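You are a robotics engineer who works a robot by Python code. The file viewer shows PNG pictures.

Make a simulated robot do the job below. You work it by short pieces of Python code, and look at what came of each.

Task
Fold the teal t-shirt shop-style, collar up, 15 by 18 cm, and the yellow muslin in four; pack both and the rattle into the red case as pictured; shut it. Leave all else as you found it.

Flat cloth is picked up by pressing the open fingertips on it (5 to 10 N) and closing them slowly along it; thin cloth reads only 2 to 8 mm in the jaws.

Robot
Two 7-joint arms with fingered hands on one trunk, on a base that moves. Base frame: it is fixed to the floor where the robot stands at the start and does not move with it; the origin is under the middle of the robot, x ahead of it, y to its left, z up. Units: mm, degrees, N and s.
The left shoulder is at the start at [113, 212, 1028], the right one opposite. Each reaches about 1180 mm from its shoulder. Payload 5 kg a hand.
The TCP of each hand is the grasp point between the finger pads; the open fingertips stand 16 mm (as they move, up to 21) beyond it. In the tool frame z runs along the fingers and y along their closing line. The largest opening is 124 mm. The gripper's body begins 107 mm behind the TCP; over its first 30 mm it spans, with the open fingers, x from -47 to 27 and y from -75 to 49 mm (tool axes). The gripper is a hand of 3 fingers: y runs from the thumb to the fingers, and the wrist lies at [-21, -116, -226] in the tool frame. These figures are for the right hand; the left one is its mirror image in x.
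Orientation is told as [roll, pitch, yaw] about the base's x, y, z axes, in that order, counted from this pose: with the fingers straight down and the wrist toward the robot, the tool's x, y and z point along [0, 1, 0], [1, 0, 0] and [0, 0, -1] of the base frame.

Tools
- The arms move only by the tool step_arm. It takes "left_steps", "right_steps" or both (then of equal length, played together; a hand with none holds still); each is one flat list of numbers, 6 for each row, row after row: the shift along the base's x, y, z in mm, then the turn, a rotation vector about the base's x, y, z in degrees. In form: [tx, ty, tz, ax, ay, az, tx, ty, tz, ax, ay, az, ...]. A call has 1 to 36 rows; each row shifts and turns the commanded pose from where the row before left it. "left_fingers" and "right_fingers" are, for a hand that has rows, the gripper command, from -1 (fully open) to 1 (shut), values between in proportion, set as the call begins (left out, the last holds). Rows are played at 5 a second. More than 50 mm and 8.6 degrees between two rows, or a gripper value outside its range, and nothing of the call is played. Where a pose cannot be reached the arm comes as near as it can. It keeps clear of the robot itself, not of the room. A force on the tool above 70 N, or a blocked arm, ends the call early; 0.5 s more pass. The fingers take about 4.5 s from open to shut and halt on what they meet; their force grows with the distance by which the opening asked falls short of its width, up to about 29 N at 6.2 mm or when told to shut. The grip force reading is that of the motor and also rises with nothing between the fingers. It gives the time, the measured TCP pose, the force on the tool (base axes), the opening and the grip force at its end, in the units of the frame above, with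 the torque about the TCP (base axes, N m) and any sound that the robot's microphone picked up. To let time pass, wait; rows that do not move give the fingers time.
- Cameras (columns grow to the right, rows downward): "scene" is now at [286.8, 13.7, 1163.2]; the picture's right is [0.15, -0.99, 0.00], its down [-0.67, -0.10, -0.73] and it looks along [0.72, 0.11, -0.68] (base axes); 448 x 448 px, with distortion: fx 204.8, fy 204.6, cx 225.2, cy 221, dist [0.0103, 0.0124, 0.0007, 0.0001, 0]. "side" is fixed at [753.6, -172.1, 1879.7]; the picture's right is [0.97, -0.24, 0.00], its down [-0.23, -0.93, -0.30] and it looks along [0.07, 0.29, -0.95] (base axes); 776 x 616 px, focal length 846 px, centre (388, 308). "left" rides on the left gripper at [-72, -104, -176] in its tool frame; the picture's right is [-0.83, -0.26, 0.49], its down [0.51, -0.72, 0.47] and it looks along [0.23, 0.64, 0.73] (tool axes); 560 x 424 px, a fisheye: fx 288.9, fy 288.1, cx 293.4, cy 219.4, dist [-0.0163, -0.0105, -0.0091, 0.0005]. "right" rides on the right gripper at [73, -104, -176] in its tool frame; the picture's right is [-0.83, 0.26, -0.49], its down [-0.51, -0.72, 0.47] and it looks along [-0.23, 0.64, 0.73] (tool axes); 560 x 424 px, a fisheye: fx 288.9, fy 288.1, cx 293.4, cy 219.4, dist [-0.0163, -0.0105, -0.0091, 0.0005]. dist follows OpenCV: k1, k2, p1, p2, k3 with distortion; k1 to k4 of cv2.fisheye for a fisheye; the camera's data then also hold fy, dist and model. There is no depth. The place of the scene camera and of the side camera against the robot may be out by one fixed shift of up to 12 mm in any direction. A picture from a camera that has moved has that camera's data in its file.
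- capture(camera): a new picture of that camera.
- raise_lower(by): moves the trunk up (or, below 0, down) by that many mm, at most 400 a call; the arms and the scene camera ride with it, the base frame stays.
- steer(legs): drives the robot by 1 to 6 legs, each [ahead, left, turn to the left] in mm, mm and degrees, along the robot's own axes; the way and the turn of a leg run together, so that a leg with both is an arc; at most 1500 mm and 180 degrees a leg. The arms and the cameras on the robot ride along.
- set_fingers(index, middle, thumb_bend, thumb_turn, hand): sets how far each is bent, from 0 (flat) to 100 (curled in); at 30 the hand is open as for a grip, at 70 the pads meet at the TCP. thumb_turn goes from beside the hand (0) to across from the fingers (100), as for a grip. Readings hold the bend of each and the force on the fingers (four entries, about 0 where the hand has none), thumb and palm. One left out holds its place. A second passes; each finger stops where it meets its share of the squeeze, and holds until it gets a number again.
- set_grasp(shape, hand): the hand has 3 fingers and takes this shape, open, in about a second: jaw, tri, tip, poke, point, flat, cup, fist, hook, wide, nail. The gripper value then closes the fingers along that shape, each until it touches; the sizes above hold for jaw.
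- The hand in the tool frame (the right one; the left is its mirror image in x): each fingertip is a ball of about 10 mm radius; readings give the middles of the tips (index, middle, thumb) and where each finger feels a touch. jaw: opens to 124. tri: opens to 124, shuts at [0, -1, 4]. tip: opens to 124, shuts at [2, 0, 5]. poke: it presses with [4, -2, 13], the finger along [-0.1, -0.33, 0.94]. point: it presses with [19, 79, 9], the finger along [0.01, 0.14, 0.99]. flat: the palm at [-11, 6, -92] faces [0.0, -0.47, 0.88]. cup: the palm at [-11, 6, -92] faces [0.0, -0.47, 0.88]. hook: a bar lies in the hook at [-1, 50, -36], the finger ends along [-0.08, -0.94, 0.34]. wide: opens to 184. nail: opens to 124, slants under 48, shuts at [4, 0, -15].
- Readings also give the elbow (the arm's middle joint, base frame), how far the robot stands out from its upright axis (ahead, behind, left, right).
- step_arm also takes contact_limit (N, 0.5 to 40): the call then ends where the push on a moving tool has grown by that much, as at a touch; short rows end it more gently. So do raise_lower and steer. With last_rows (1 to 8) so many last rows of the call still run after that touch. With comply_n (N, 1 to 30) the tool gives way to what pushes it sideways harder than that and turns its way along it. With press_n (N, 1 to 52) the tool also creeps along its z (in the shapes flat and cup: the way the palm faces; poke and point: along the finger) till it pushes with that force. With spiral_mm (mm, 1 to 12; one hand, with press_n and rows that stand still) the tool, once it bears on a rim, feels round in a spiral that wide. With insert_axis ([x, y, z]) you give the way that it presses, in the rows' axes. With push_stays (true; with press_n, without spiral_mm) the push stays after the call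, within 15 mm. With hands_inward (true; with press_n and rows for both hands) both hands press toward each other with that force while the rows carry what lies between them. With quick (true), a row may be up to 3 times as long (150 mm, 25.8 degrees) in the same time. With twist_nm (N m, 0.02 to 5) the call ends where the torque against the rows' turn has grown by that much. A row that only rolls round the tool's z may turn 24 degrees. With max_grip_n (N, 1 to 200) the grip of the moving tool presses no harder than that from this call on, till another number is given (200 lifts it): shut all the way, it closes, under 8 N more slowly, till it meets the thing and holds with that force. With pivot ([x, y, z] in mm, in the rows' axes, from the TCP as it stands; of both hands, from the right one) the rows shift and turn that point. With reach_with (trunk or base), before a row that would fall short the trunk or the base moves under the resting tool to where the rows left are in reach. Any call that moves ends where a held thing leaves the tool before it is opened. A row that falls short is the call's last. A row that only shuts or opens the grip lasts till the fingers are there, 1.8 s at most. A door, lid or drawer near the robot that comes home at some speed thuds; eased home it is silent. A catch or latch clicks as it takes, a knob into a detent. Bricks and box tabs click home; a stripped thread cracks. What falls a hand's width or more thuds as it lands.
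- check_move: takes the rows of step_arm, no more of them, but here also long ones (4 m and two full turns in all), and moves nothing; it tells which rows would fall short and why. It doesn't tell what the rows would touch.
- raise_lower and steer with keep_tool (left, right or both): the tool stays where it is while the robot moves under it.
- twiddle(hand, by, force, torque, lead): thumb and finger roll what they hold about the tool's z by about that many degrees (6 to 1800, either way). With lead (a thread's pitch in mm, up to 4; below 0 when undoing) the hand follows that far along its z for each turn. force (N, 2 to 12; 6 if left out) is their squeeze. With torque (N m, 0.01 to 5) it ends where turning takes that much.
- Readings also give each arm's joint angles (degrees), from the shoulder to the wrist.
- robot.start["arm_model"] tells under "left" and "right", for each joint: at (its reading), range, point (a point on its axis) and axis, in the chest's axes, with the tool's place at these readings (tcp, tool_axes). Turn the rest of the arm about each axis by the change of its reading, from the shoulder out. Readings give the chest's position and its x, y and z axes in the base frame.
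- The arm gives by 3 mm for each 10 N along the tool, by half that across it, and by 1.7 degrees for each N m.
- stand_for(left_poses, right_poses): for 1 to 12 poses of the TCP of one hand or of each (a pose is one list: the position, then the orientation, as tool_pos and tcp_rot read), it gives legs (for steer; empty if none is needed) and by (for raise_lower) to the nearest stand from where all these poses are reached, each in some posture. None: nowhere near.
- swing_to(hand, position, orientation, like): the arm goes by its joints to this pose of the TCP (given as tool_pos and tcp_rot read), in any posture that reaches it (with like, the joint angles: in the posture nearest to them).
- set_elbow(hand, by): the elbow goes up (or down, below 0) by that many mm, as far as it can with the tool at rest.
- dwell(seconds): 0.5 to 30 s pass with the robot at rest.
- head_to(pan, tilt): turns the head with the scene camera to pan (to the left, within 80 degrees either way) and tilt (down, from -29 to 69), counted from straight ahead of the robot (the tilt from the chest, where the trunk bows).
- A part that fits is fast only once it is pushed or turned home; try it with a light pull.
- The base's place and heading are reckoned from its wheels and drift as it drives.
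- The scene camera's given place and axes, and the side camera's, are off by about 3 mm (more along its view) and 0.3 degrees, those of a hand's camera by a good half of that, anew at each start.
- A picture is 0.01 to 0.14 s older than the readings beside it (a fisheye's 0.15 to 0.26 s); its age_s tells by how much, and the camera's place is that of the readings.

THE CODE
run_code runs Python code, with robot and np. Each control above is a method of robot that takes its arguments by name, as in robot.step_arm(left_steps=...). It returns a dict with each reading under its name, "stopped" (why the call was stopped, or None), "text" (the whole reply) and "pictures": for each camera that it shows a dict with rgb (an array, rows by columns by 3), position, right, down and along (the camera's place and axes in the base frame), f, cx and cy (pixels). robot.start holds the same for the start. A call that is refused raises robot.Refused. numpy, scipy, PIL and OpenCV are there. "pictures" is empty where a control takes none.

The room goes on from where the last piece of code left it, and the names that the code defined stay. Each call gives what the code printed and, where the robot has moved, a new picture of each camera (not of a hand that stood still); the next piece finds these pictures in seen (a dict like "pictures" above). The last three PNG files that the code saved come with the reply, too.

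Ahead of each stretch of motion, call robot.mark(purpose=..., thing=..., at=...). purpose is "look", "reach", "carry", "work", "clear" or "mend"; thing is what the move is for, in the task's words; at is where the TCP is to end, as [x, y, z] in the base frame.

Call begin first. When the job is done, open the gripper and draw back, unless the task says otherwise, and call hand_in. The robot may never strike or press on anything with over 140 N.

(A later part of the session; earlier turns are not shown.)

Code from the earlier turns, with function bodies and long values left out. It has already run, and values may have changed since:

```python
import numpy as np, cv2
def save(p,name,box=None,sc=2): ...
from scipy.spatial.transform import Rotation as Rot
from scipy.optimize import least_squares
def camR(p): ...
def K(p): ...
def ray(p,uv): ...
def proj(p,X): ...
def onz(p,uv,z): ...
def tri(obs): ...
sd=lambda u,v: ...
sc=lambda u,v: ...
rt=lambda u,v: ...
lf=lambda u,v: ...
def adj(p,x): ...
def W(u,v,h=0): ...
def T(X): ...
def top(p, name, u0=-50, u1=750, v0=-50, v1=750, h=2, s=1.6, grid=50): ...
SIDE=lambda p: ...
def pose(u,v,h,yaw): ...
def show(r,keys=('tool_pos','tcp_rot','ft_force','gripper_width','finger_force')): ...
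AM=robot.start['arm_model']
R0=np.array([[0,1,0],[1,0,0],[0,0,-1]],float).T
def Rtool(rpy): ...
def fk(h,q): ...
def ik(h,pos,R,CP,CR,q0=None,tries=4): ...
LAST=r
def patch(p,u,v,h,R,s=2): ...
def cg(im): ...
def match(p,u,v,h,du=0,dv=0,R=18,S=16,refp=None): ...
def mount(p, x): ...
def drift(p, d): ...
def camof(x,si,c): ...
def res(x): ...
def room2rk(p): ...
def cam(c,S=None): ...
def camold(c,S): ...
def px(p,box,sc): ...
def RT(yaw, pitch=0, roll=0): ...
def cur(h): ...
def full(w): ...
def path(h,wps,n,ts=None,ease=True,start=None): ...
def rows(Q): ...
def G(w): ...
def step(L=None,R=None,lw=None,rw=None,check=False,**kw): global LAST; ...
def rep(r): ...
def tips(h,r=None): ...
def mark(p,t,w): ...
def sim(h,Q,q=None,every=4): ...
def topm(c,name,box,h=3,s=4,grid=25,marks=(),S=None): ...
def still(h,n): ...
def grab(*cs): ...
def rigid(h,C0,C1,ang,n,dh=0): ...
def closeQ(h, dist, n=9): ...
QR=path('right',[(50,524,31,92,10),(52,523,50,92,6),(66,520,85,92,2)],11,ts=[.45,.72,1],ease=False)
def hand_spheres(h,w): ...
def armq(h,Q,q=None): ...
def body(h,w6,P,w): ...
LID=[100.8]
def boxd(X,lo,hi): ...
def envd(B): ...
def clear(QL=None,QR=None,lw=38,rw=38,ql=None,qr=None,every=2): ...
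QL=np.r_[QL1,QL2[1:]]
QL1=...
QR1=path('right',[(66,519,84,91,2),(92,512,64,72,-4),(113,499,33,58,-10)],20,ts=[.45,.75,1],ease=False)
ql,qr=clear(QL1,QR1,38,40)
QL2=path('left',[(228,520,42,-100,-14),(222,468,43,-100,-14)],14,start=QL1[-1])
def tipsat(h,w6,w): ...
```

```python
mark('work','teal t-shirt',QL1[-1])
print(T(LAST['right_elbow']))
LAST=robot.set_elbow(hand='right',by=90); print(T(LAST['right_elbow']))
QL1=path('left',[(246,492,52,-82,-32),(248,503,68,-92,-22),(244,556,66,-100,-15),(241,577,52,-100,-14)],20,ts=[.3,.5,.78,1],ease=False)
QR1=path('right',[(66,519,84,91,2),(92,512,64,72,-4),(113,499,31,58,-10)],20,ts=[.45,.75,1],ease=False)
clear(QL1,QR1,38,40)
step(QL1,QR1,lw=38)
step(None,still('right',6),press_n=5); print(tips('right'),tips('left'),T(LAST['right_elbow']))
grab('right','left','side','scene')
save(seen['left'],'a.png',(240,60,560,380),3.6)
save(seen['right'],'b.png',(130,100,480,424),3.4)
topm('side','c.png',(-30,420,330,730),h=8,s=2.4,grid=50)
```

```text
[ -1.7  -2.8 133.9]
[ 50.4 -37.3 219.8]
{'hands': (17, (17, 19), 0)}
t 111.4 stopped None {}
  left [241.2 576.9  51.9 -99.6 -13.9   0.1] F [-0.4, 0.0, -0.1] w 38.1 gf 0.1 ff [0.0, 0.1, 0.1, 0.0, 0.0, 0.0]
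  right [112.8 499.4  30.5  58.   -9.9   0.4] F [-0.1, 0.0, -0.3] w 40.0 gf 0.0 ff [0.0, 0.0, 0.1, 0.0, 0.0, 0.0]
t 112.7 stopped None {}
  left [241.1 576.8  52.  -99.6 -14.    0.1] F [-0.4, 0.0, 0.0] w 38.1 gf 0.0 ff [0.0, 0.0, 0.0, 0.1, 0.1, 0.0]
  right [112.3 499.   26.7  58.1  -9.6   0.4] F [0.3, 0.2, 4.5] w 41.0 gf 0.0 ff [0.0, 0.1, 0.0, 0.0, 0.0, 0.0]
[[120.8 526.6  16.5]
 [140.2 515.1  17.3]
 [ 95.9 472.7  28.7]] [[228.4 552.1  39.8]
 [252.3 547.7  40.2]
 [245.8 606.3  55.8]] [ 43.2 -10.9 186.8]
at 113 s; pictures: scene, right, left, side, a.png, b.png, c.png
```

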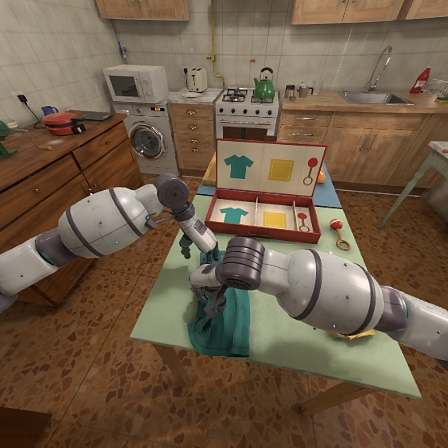

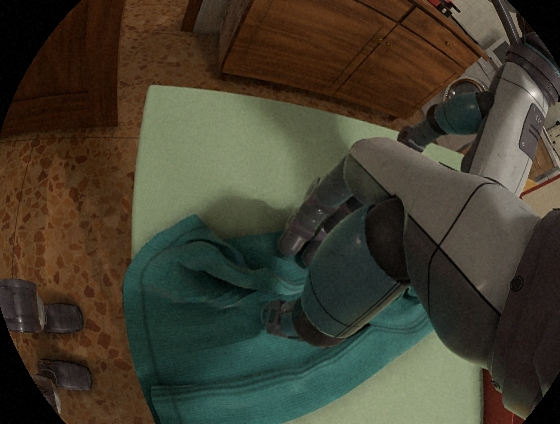

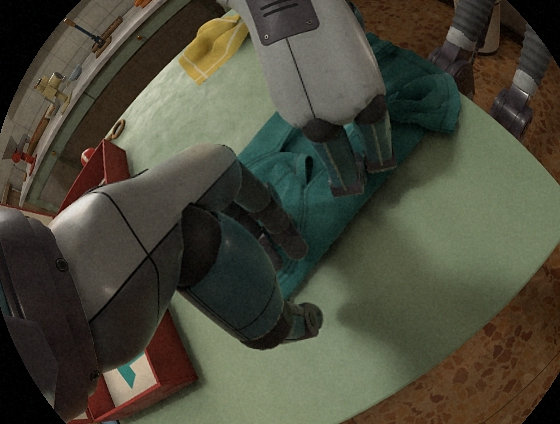

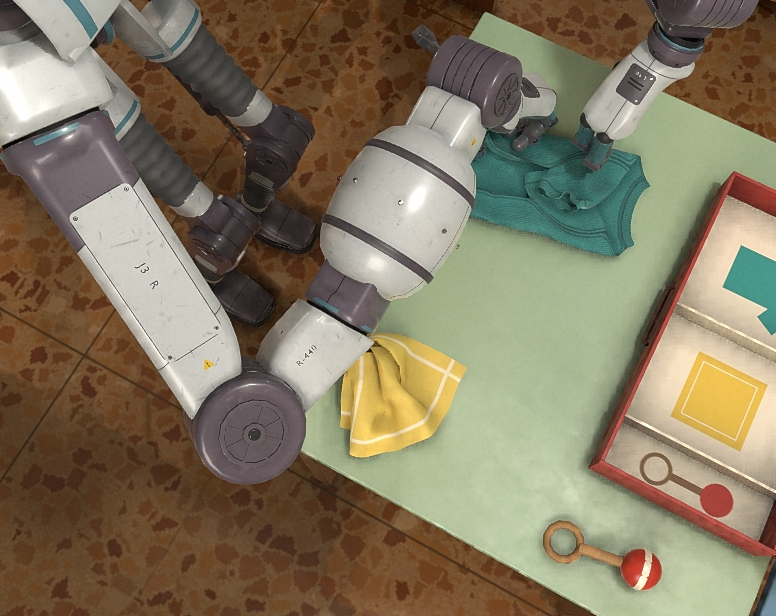

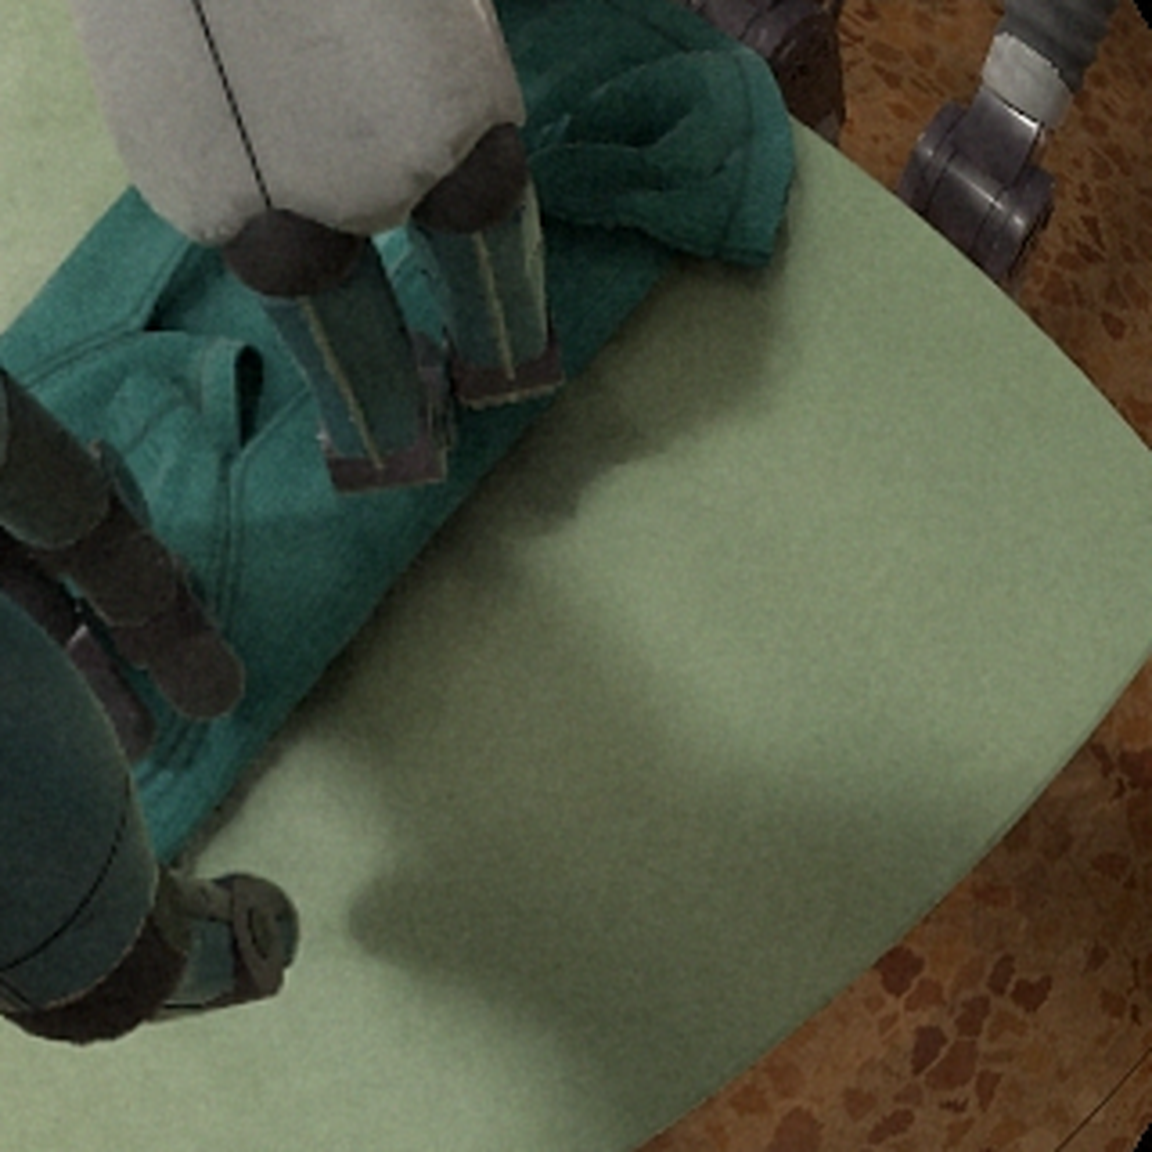

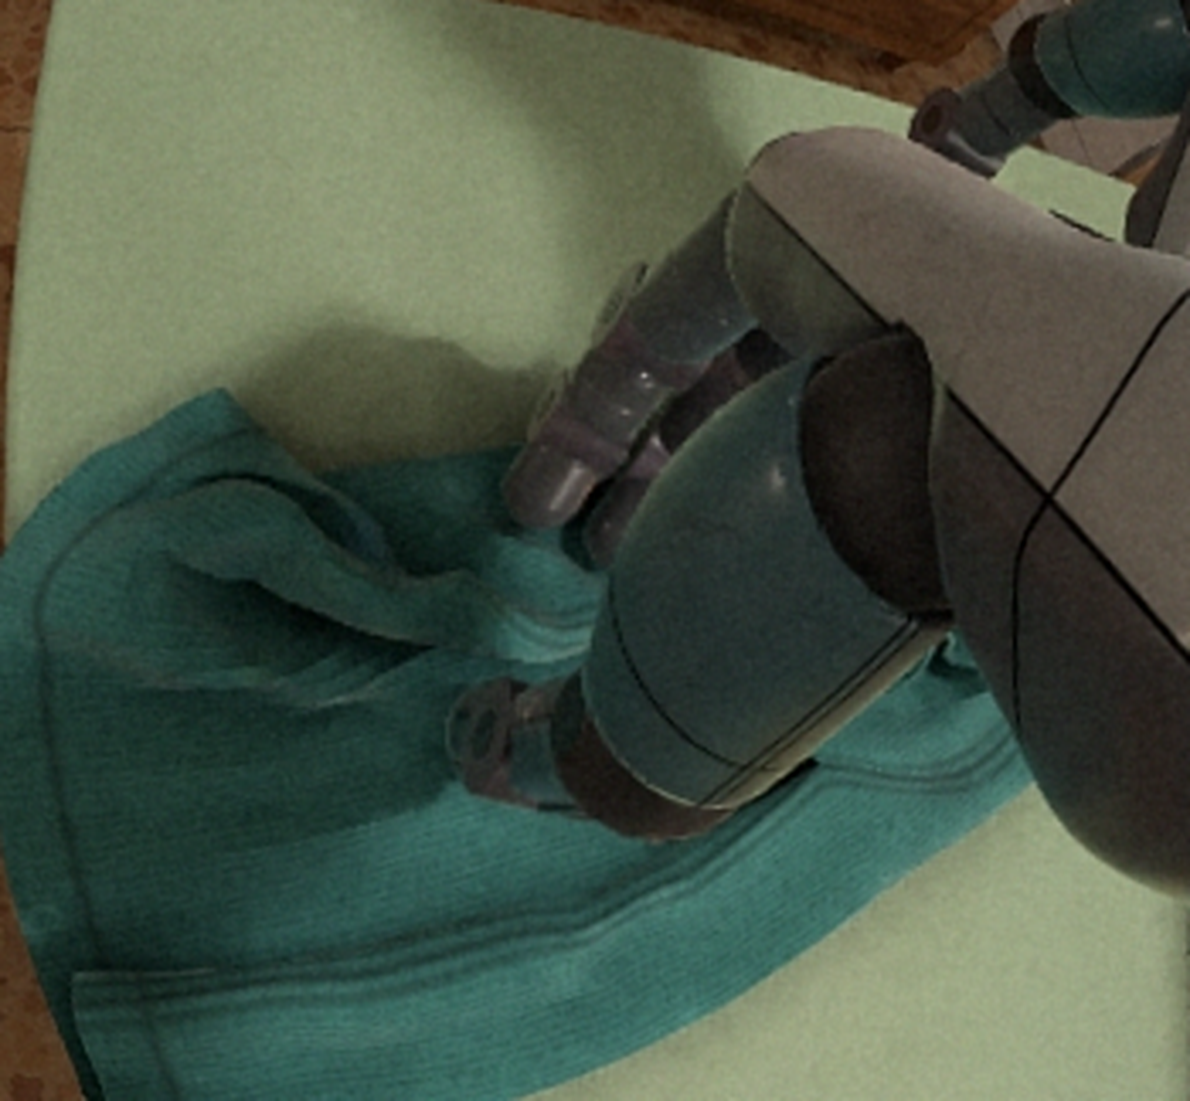

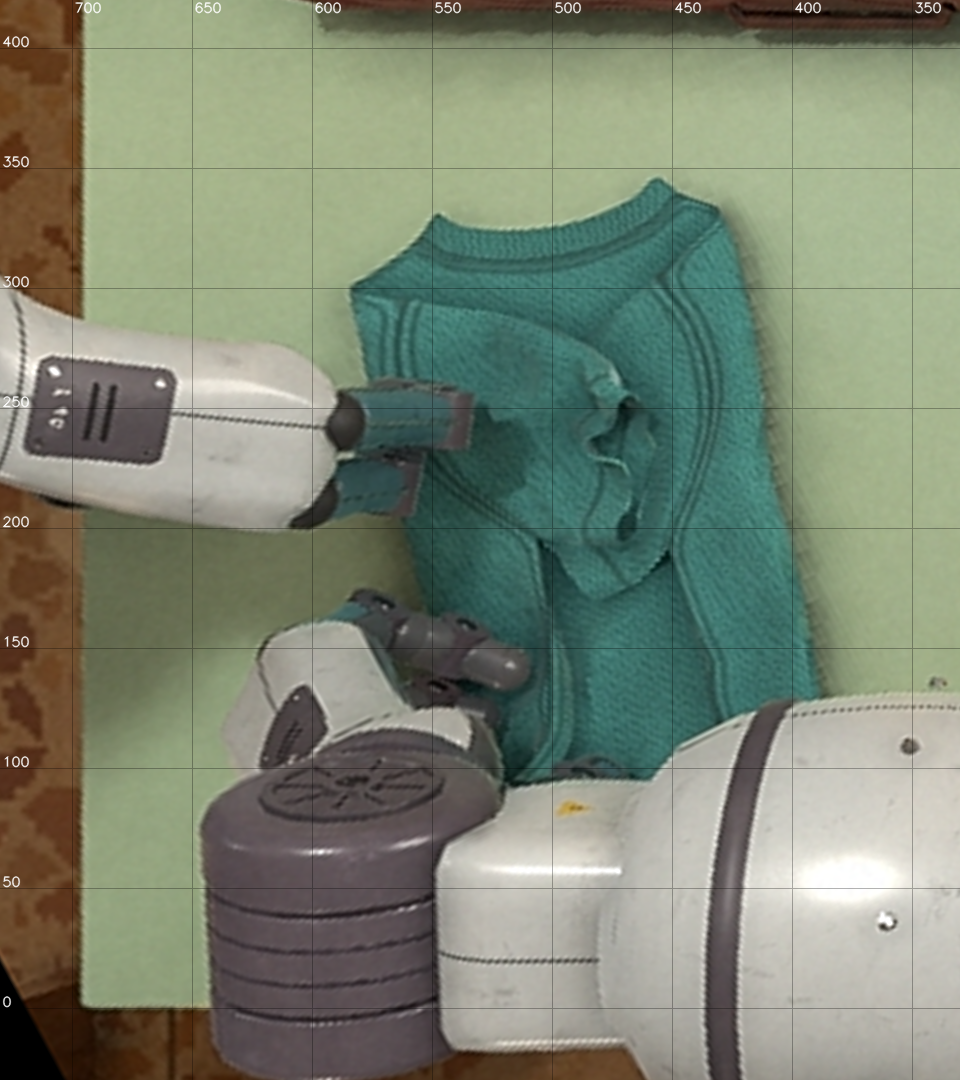

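```python
QL=path('left',[(246,535,54,-100,-14),(245,518,43,-100,-14),(241,492,42,-100,-14),(239,480,45,-100,-14)],16,ts=[.3,.5,.85,1],ease=False)
clear(QL,None,38,40)
mark('work','teal t-shirt',QL[-1])
step(QL,None); print(tips('left'))
grab('right','left','side','scene')
save(seen['left'],'a.png',(240,60,560,380),3.6)
topm('side','c.png',(-30,420,330,730),h=8,s=2.4,grid=50)
```

```text
{'hands': (35, (4, 14), 0)}
t 116.3 stopped None {}
  left [ 239.3  479.6   45.5 -100.1  -14.     0.1] F [0.1, 0.3, -0.7] w 38.1 gf 0.1 ff [0.1, 0.1, 0.1, 0.0, 0.1, 0.1]
  right [112.3 498.8  26.9  58.1  -9.6   0.4] F [-0.4, -0.6, 4.6] w 41.1 gf 0.1 ff [0.0, 0.0, 0.1, 0.0, 0.0, 0.0]
[[226.4 455.   33.3]
 [250.3 450.4  33.7]
 [244.2 509.1  49.3]]
at 116 s; pictures: scene, left, side, a.png, c.png
```

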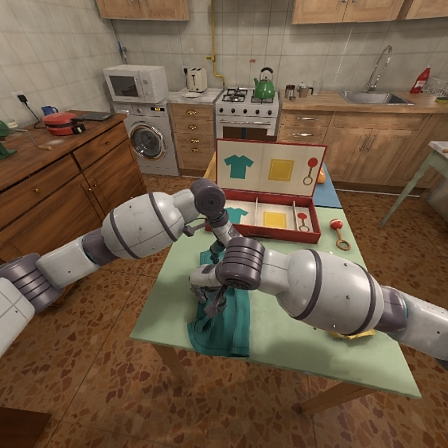

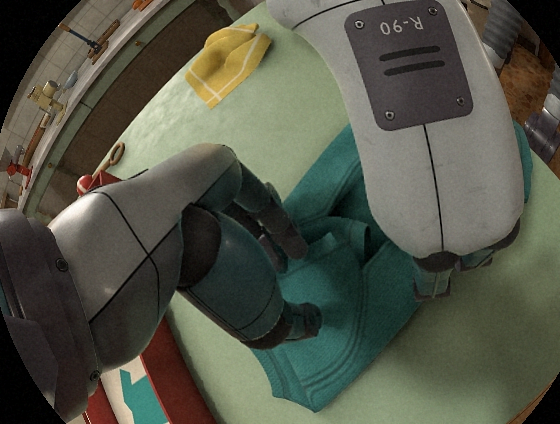

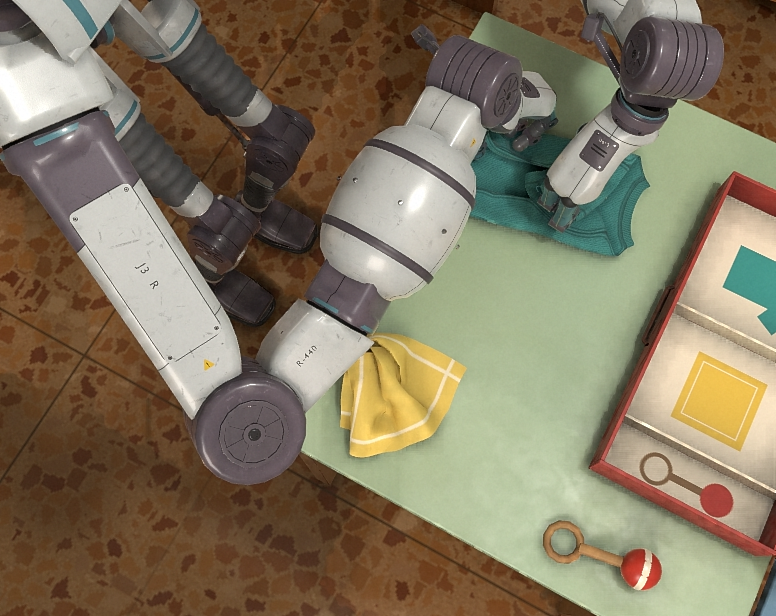

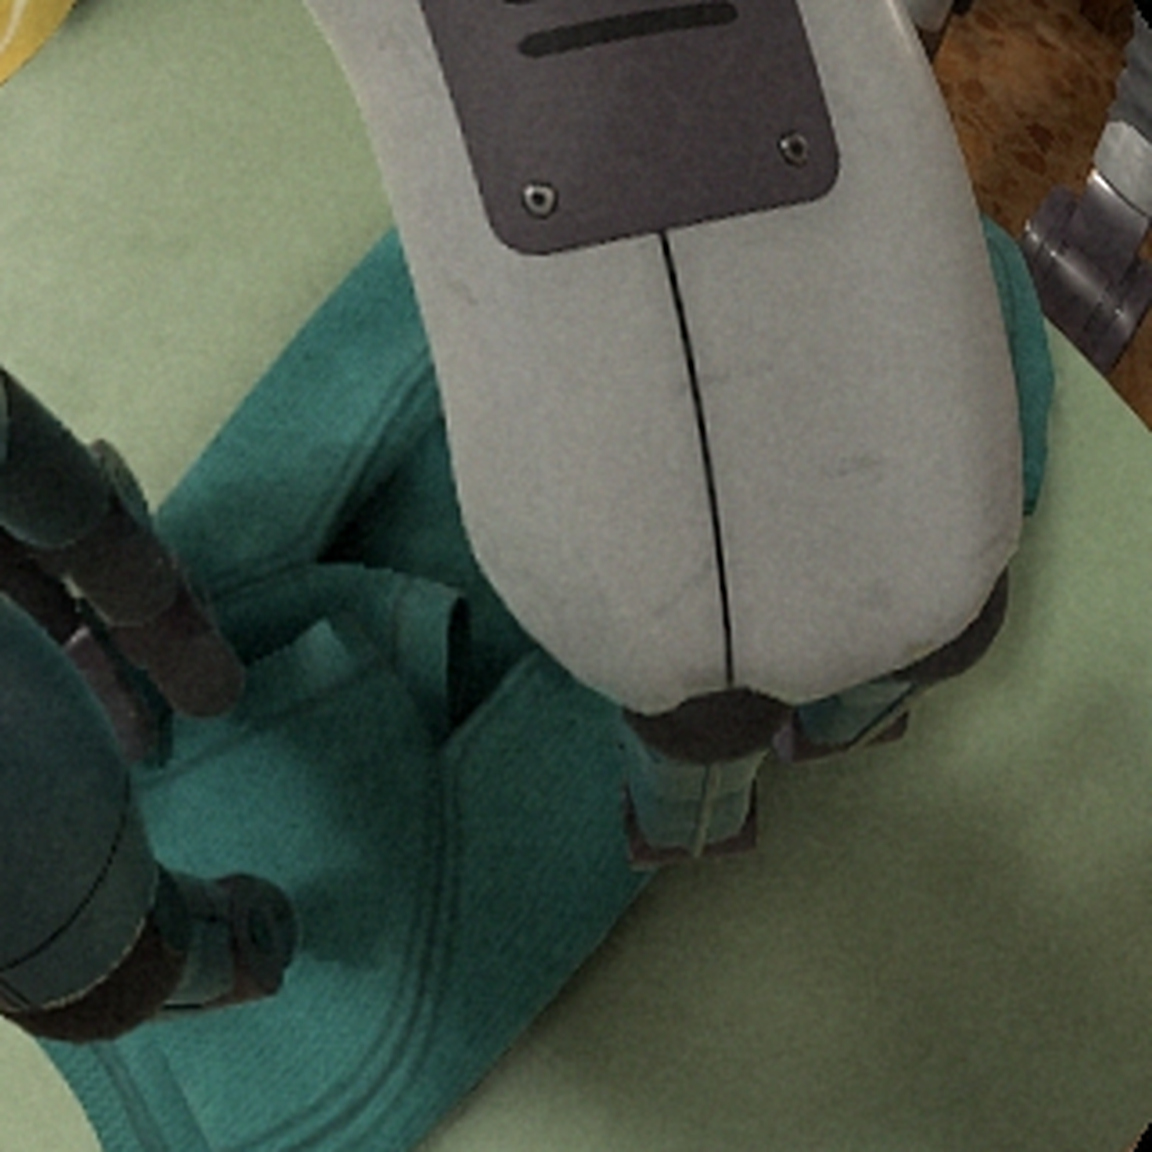

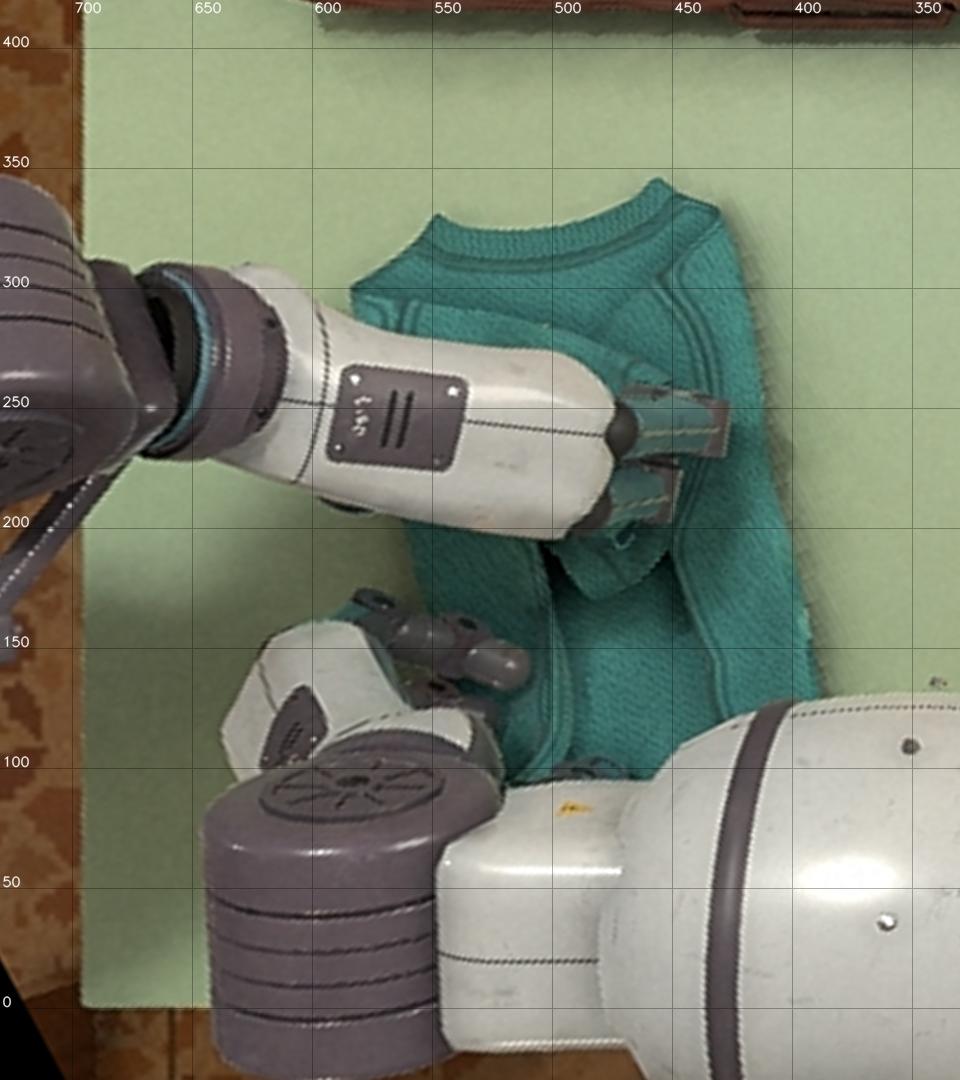

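```python
def tcp_for(h,F,yaw,pitch,w):  # TCP pose that puts the middle of the two fingertips at F (u,v,h of tip centres)
    t=tipsat(h,full((0,0,0,yaw,pitch)),w)[:2].mean(0); return tuple(np.array(F)-t)+(yaw,pitch)
QL=path('left',[(240,486,46,-92,-4),(238,487,31,-86,0.7)],9)
clear(QL,None,66,40)
step(QL,None,lw=66); step(still('left',6),None,press_n=7); print(tips('left'))
wp=[tcp_for('right',F,y,p,40) for F,y,p in(((118,524,24),60,-14),((82,531,24),66,-18),((52,524,24),72,-18))]
QR=path('right',wp,12); print(QR[-1]); clear(None,QR,66,40)
mark('work','teal t-shirt',QR[-1])
step(None,QR)
grab('right','left','side','scene')
save(seen['left'],'a.png',(340,20,560,240),5)
save(seen['right'],'b.png',(130,130,430,424),3.6)
```

```text
{'hands': (27, (17, 14), 9)}
t 118.6 stopped None {}
  left [237.  487.3  30.8 -86.1   0.7   0.1] F [-0.1, 0.2, -0.2] w 63.1 gf 0.1 ff [0.0, 0.1, 0.0, 0.0, 0.1, 0.0]
  right [112.2 498.7  26.8  58.   -9.6   0.4] F [-0.2, -0.4, 4.5] w 41.5 gf 0.0 ff [0.0, 0.0, 0.1, 0.0, 0.0, 0.0]
t 120.3 stopped None {}
  left [237.9 486.9  25.8 -86.1   0.8   0.3] F [0.1, -0.3, 8.1] w 65.6 gf 0.0 ff [0.0, 0.0, 0.0, 0.0, 0.0, 0.1]
  right [111.8 498.9  26.9  58.1  -9.6   0.4] F [0.2, -0.3, 4.6] w 41.1 gf 0.1 ff [0.0, 0.0, 0.2, 0.0, 0.0, 0.0]
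[[232.1 443.8  21.7]
 [255.3 445.8  21.1]
 [234.8 530.6  21.2]]
[ 40.2 499.1  37.1  72.  -18.    0. ]
{'hands': (14, (17, 14), 4)}
t 123.2 stopped None {}
  left [238.  487.1  25.9 -86.2   1.    0.1] F [0.3, 0.0, 7.4] w 65.6 gf 0.0 ff [0.0, 0.0, 0.0, 0.1, 0.1, 0.0]
  right [ 39.8 498.1  35.1  71.7 -18.2  -0.5] F [0.0, 0.2, -0.1] w 41.1 gf 0.1 ff [0.0, 0.1, 0.1, 0.0, 0.0, 0.0]
at 123 s; pictures: scene, right, left, side, a.png, b.png
```

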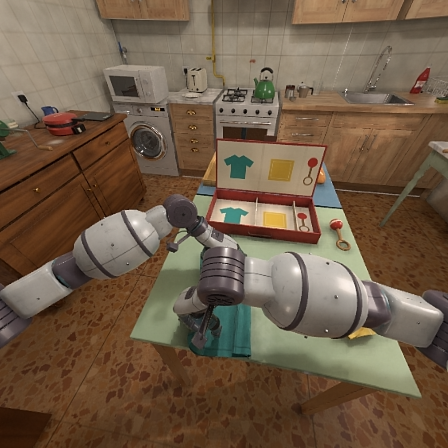

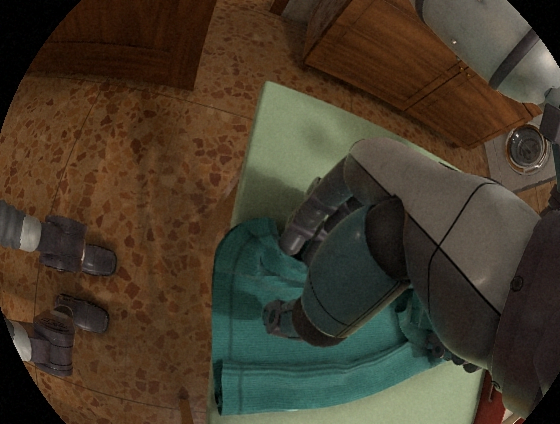

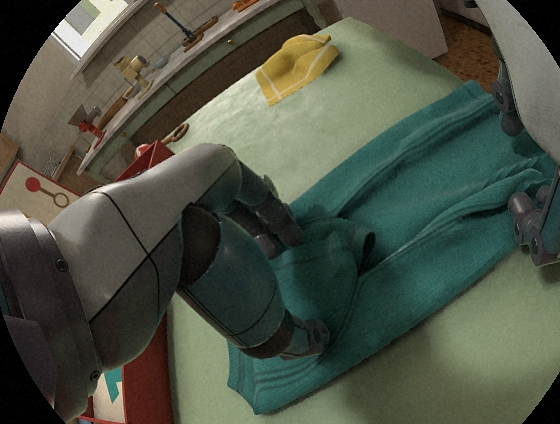

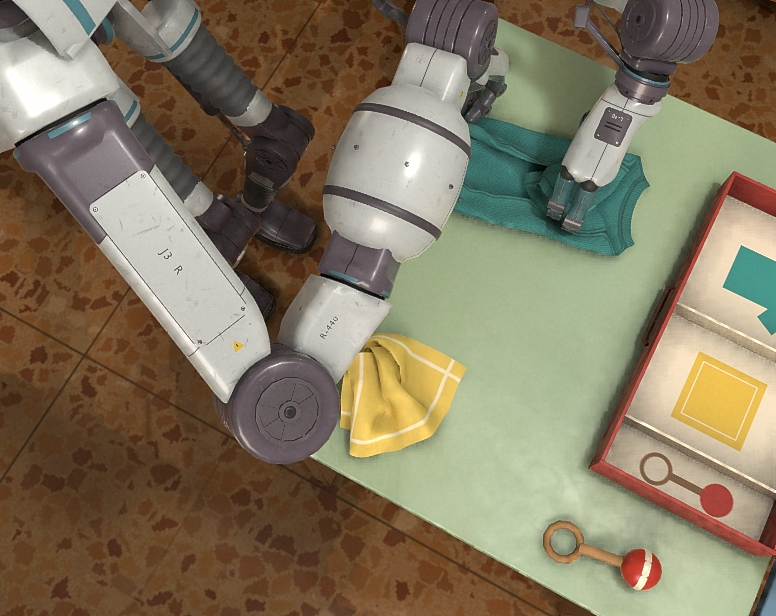

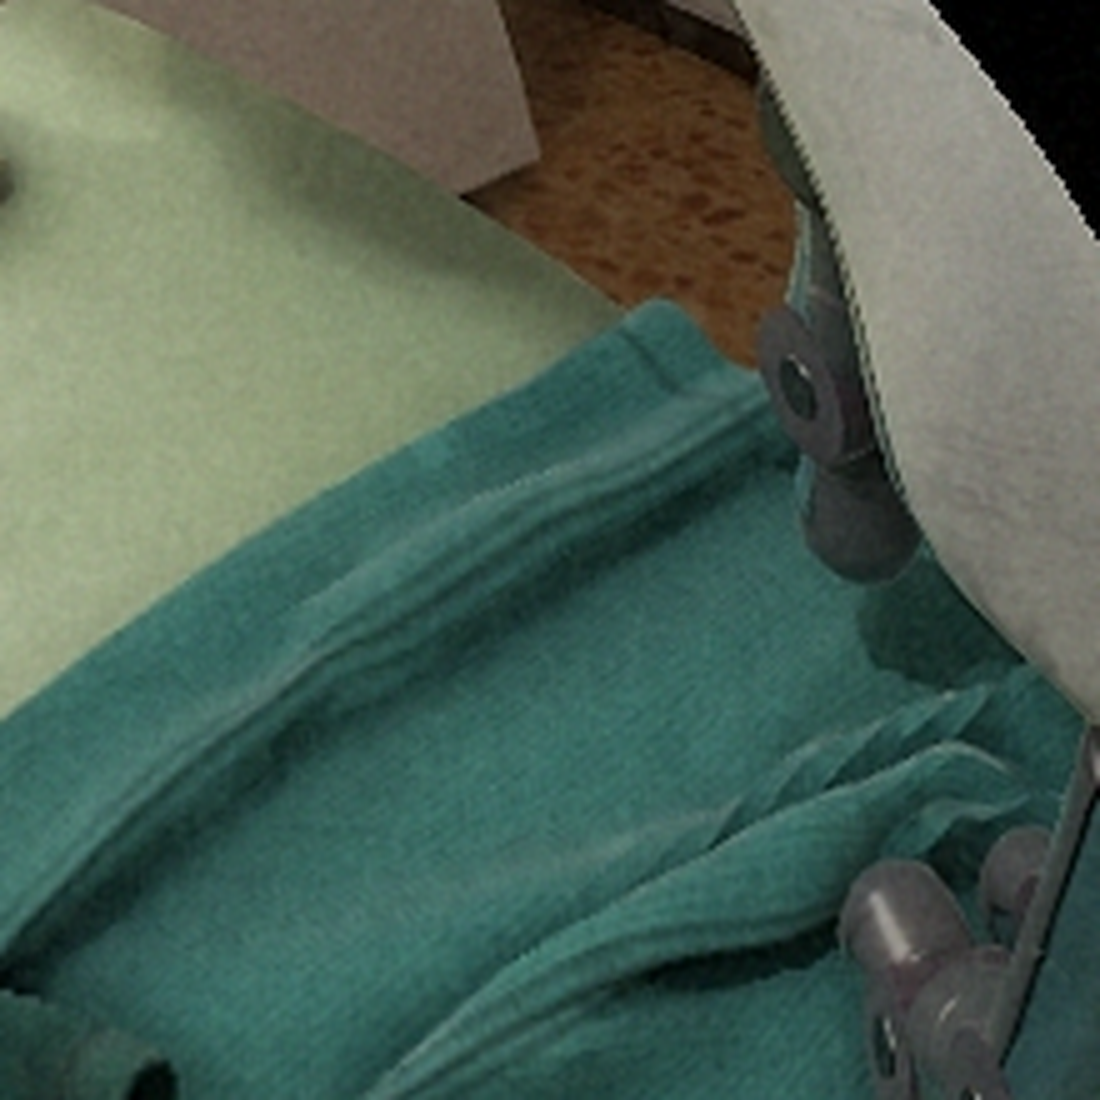

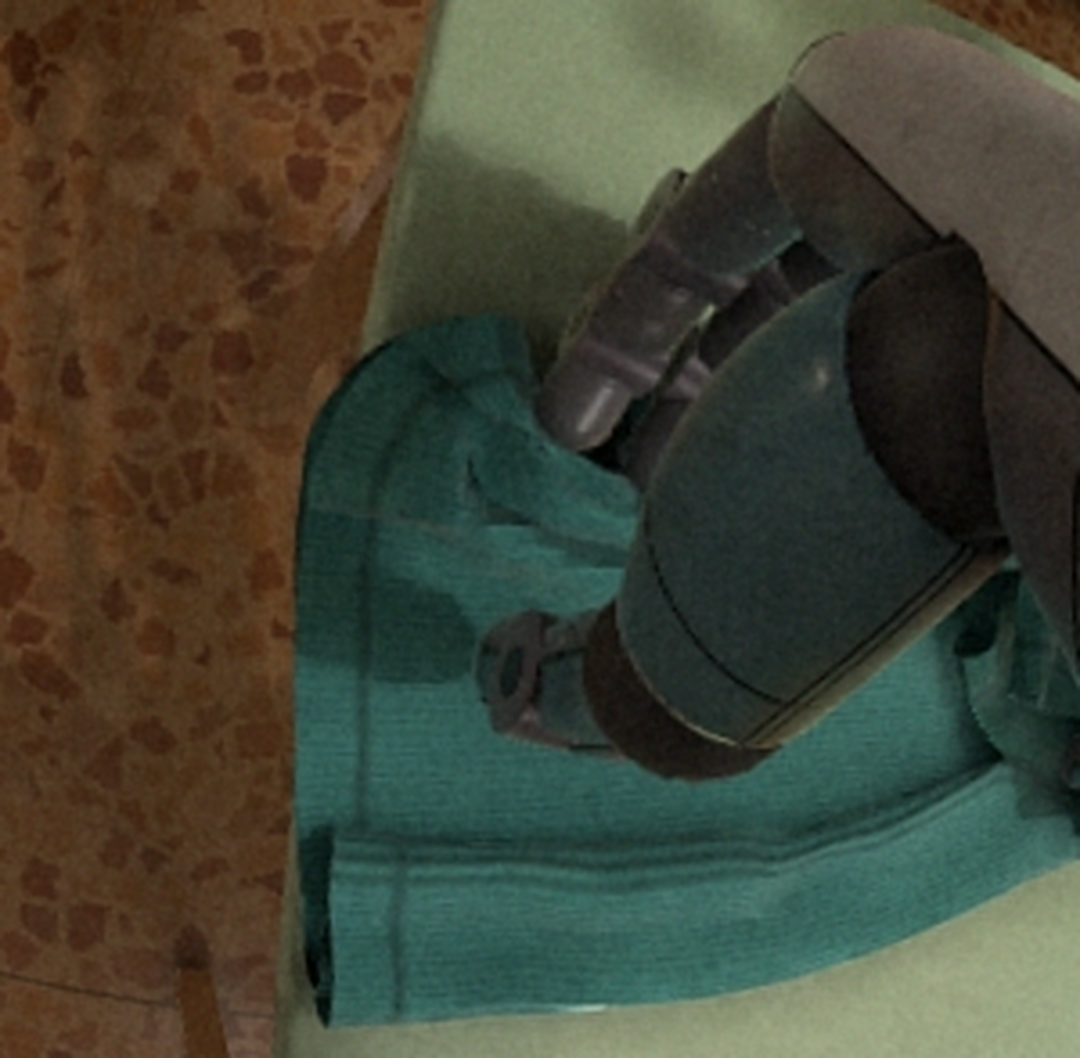

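```python
wp=[tcp_for('right',F,y,p,40) for F,y,p in(((26,517,25),76,-18),((8,500,26),80,-18),((-2,476,26),84,-18))]
QR=path('right',wp,11); clear(None,QR,66,40); step(None,QR,check=True)
mark('work','teal t-shirt',QR[-1])
step(None,QR)
grab('right','left','side','scene')
save(seen['left'],'a.png',(340,20,560,240),5)
save(seen['right'],'b.png',(130,130,430,424),3.6)
save(seen['scene'],'c.png',(160,260,280,380),8)
```

```text
{'hands': (56, (17, 14), 0)}
right_steps 11 9.2 1.5
every row is in reach
t 125.9 stopped None {}
  left [238.  487.1  25.8 -86.3   1.    0.1] F [-0.4, 1.0, 8.2] w 65.5 gf 0.1 ff [0.1, 0.0, 0.1, 0.0, 0.1, 0.1]
  right [ -8.2 449.5  39.3  83.7 -18.   -0. ] F [0.2, -0.2, 0.1] w 41.1 gf 0.1 ff [0.0, 0.1, 0.1, 0.0, 0.1, 0.0]
at 126 s; pictures: scene, right, side, a.png, b.png, c.png
```

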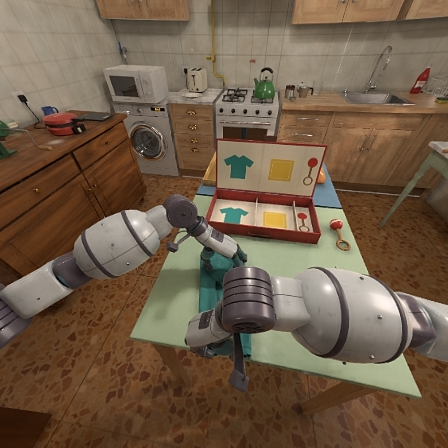

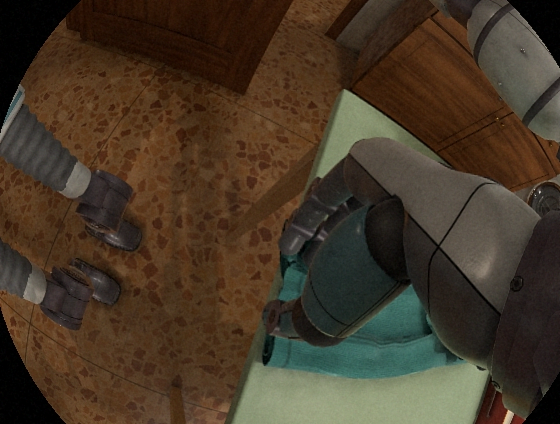

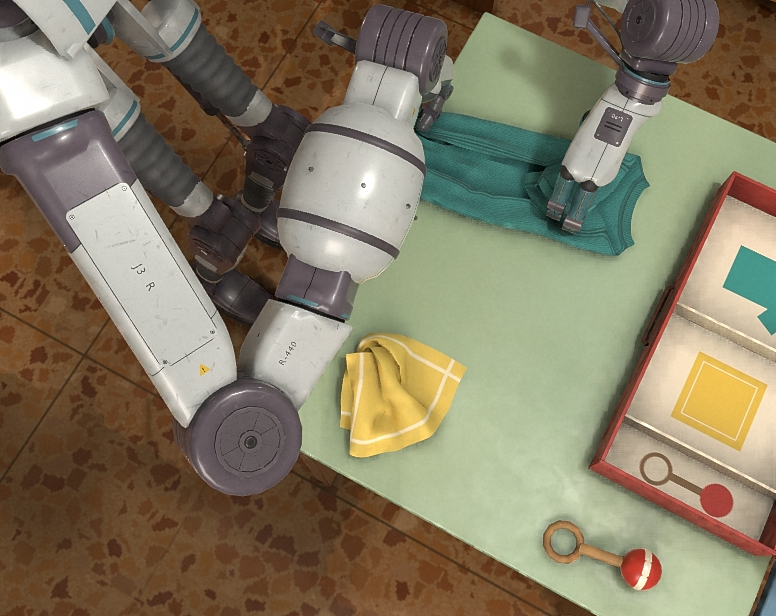

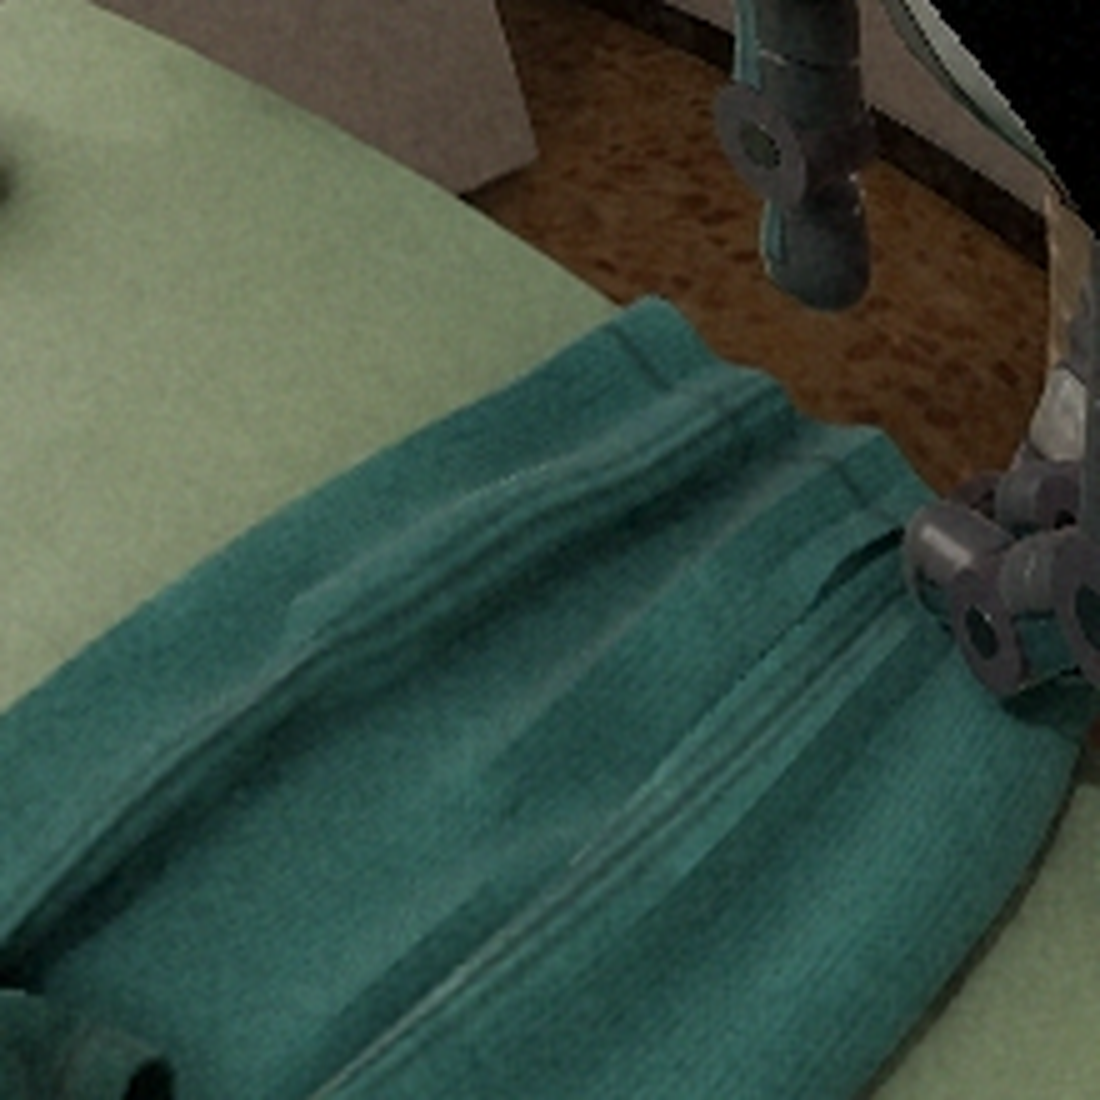

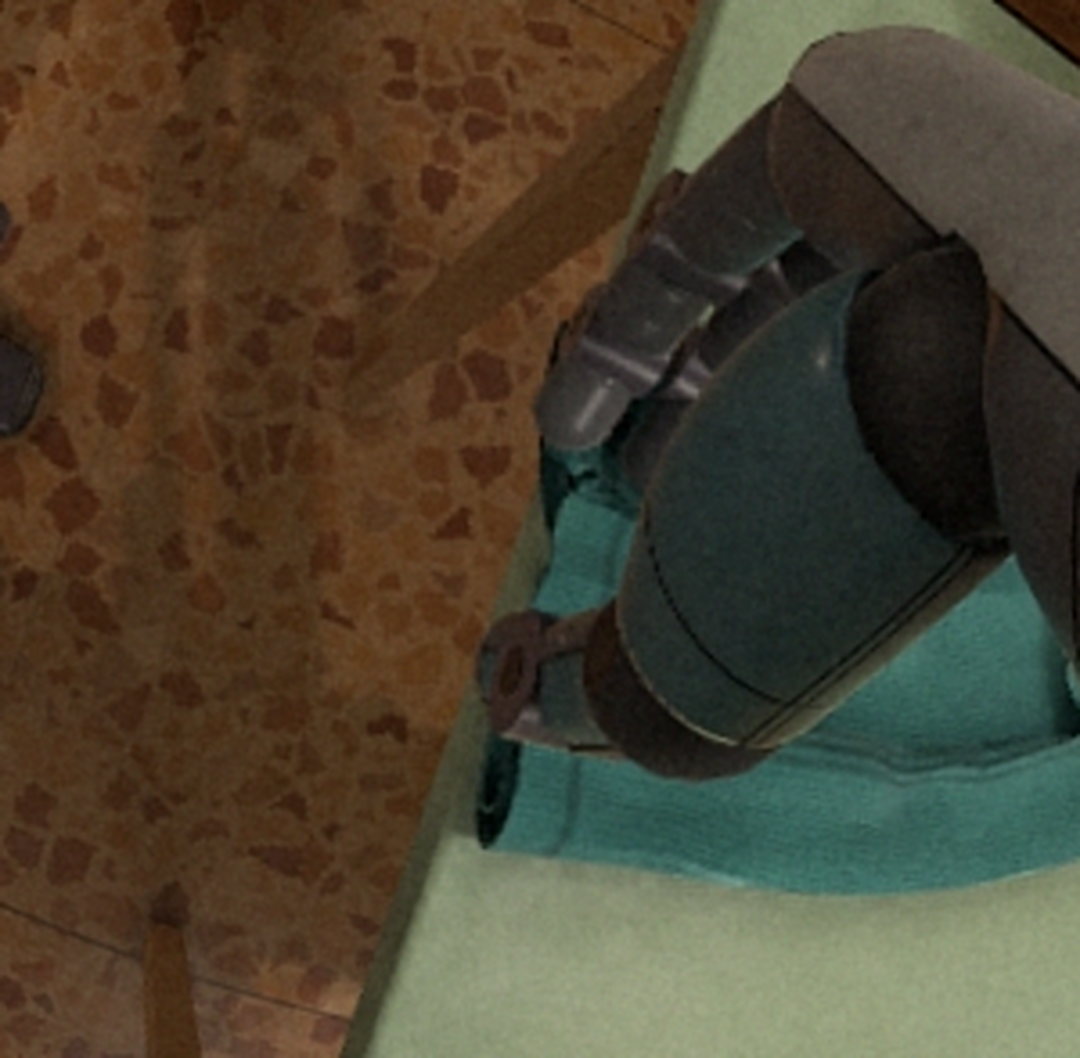

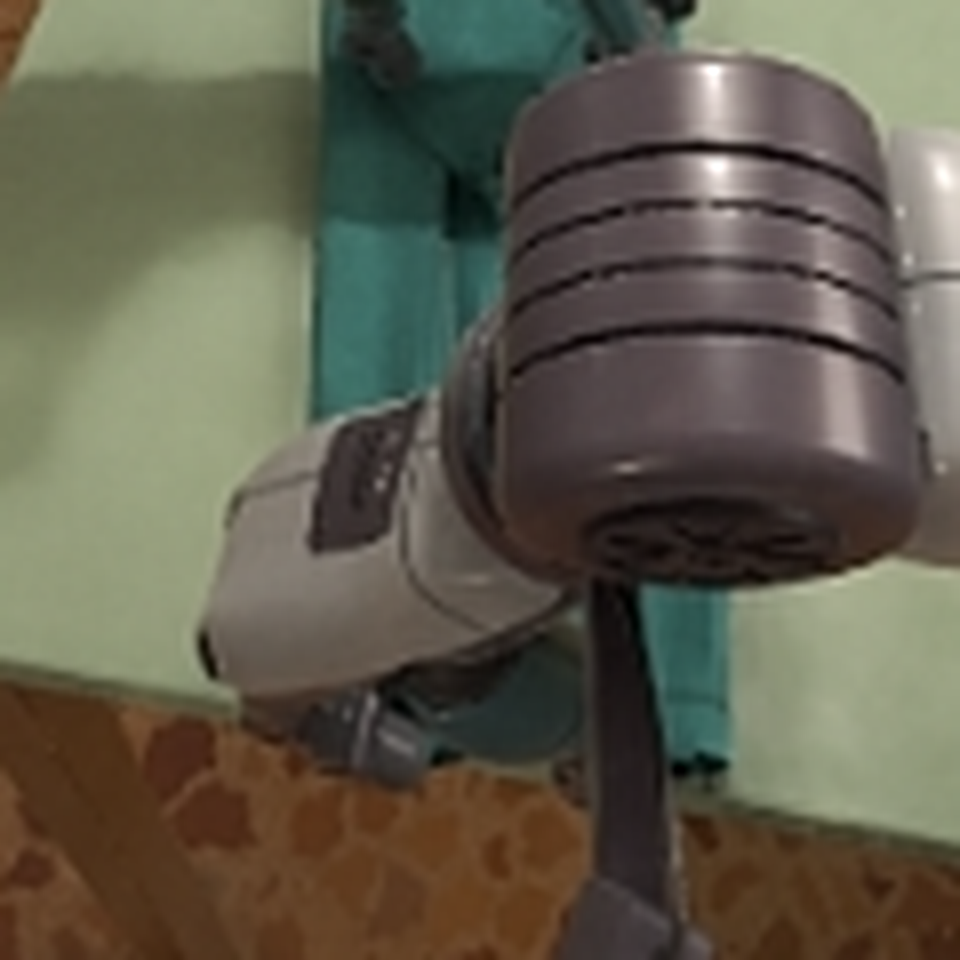

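```python
QL=rigid('left',(240,490),(280,480),-9,12)
QR=path('right',[(-6,447,70,82,-12),(30,380,110,70,0)],12)
clear(QL,QR,66,40)
mark('work','teal t-shirt',QL[-1])
step(None,QR[:5])
step(QL,path('right',[(30,380,110,70,0)],12))
grab('right','left','side','scene')
topm('right','a.png',(-30,420,300,700),h=8,s=2.4,grid=50)
topm('side','b.png',(-30,420,300,700),h=6,s=2.4,grid=50)
topm('left','c.png',(-30,420,300,700),h=10,s=2.4,grid=50)
```

```text
{'hands': (123, (17, 14), 0), 'Rik': (-8, 0, 12)}
t 127.4 stopped None {}
  left [238.  487.1  25.6 -86.2   1.   -0. ] F [-0.9, 0.9, 7.8] w 65.5 gf 0.1 ff [0.0, 0.0, 0.0, 0.0, 0.0, 0.0]
  right [ -6.1 446.5  71.2  82.1 -11.6   0.2] F [0.1, 0.0, -0.2] w 40.6 gf 0.1 ff [0.1, 0.0, 0.1, 0.1, 0.0, 0.0]
t 129.7 stopped None {}
  left [269.  479.4  26.  -93.3   0.9   0. ] F [-0.7, 0.8, 8.3] w 66.1 gf 0.0 ff [0.0, 0.1, 0.0, 0.0, 0.0, 0.0]
  right [ 23.  396.7 100.5  72.9  -3.    0.2] F [-0.2, 0.0, -0.3] w 40.6 gf 0.1 ff [0.0, 0.1, 0.1, 0.0, 0.0, 0.1]
at 130 s; pictures: scene, right, left, side, a.png, b.png, c.png
```

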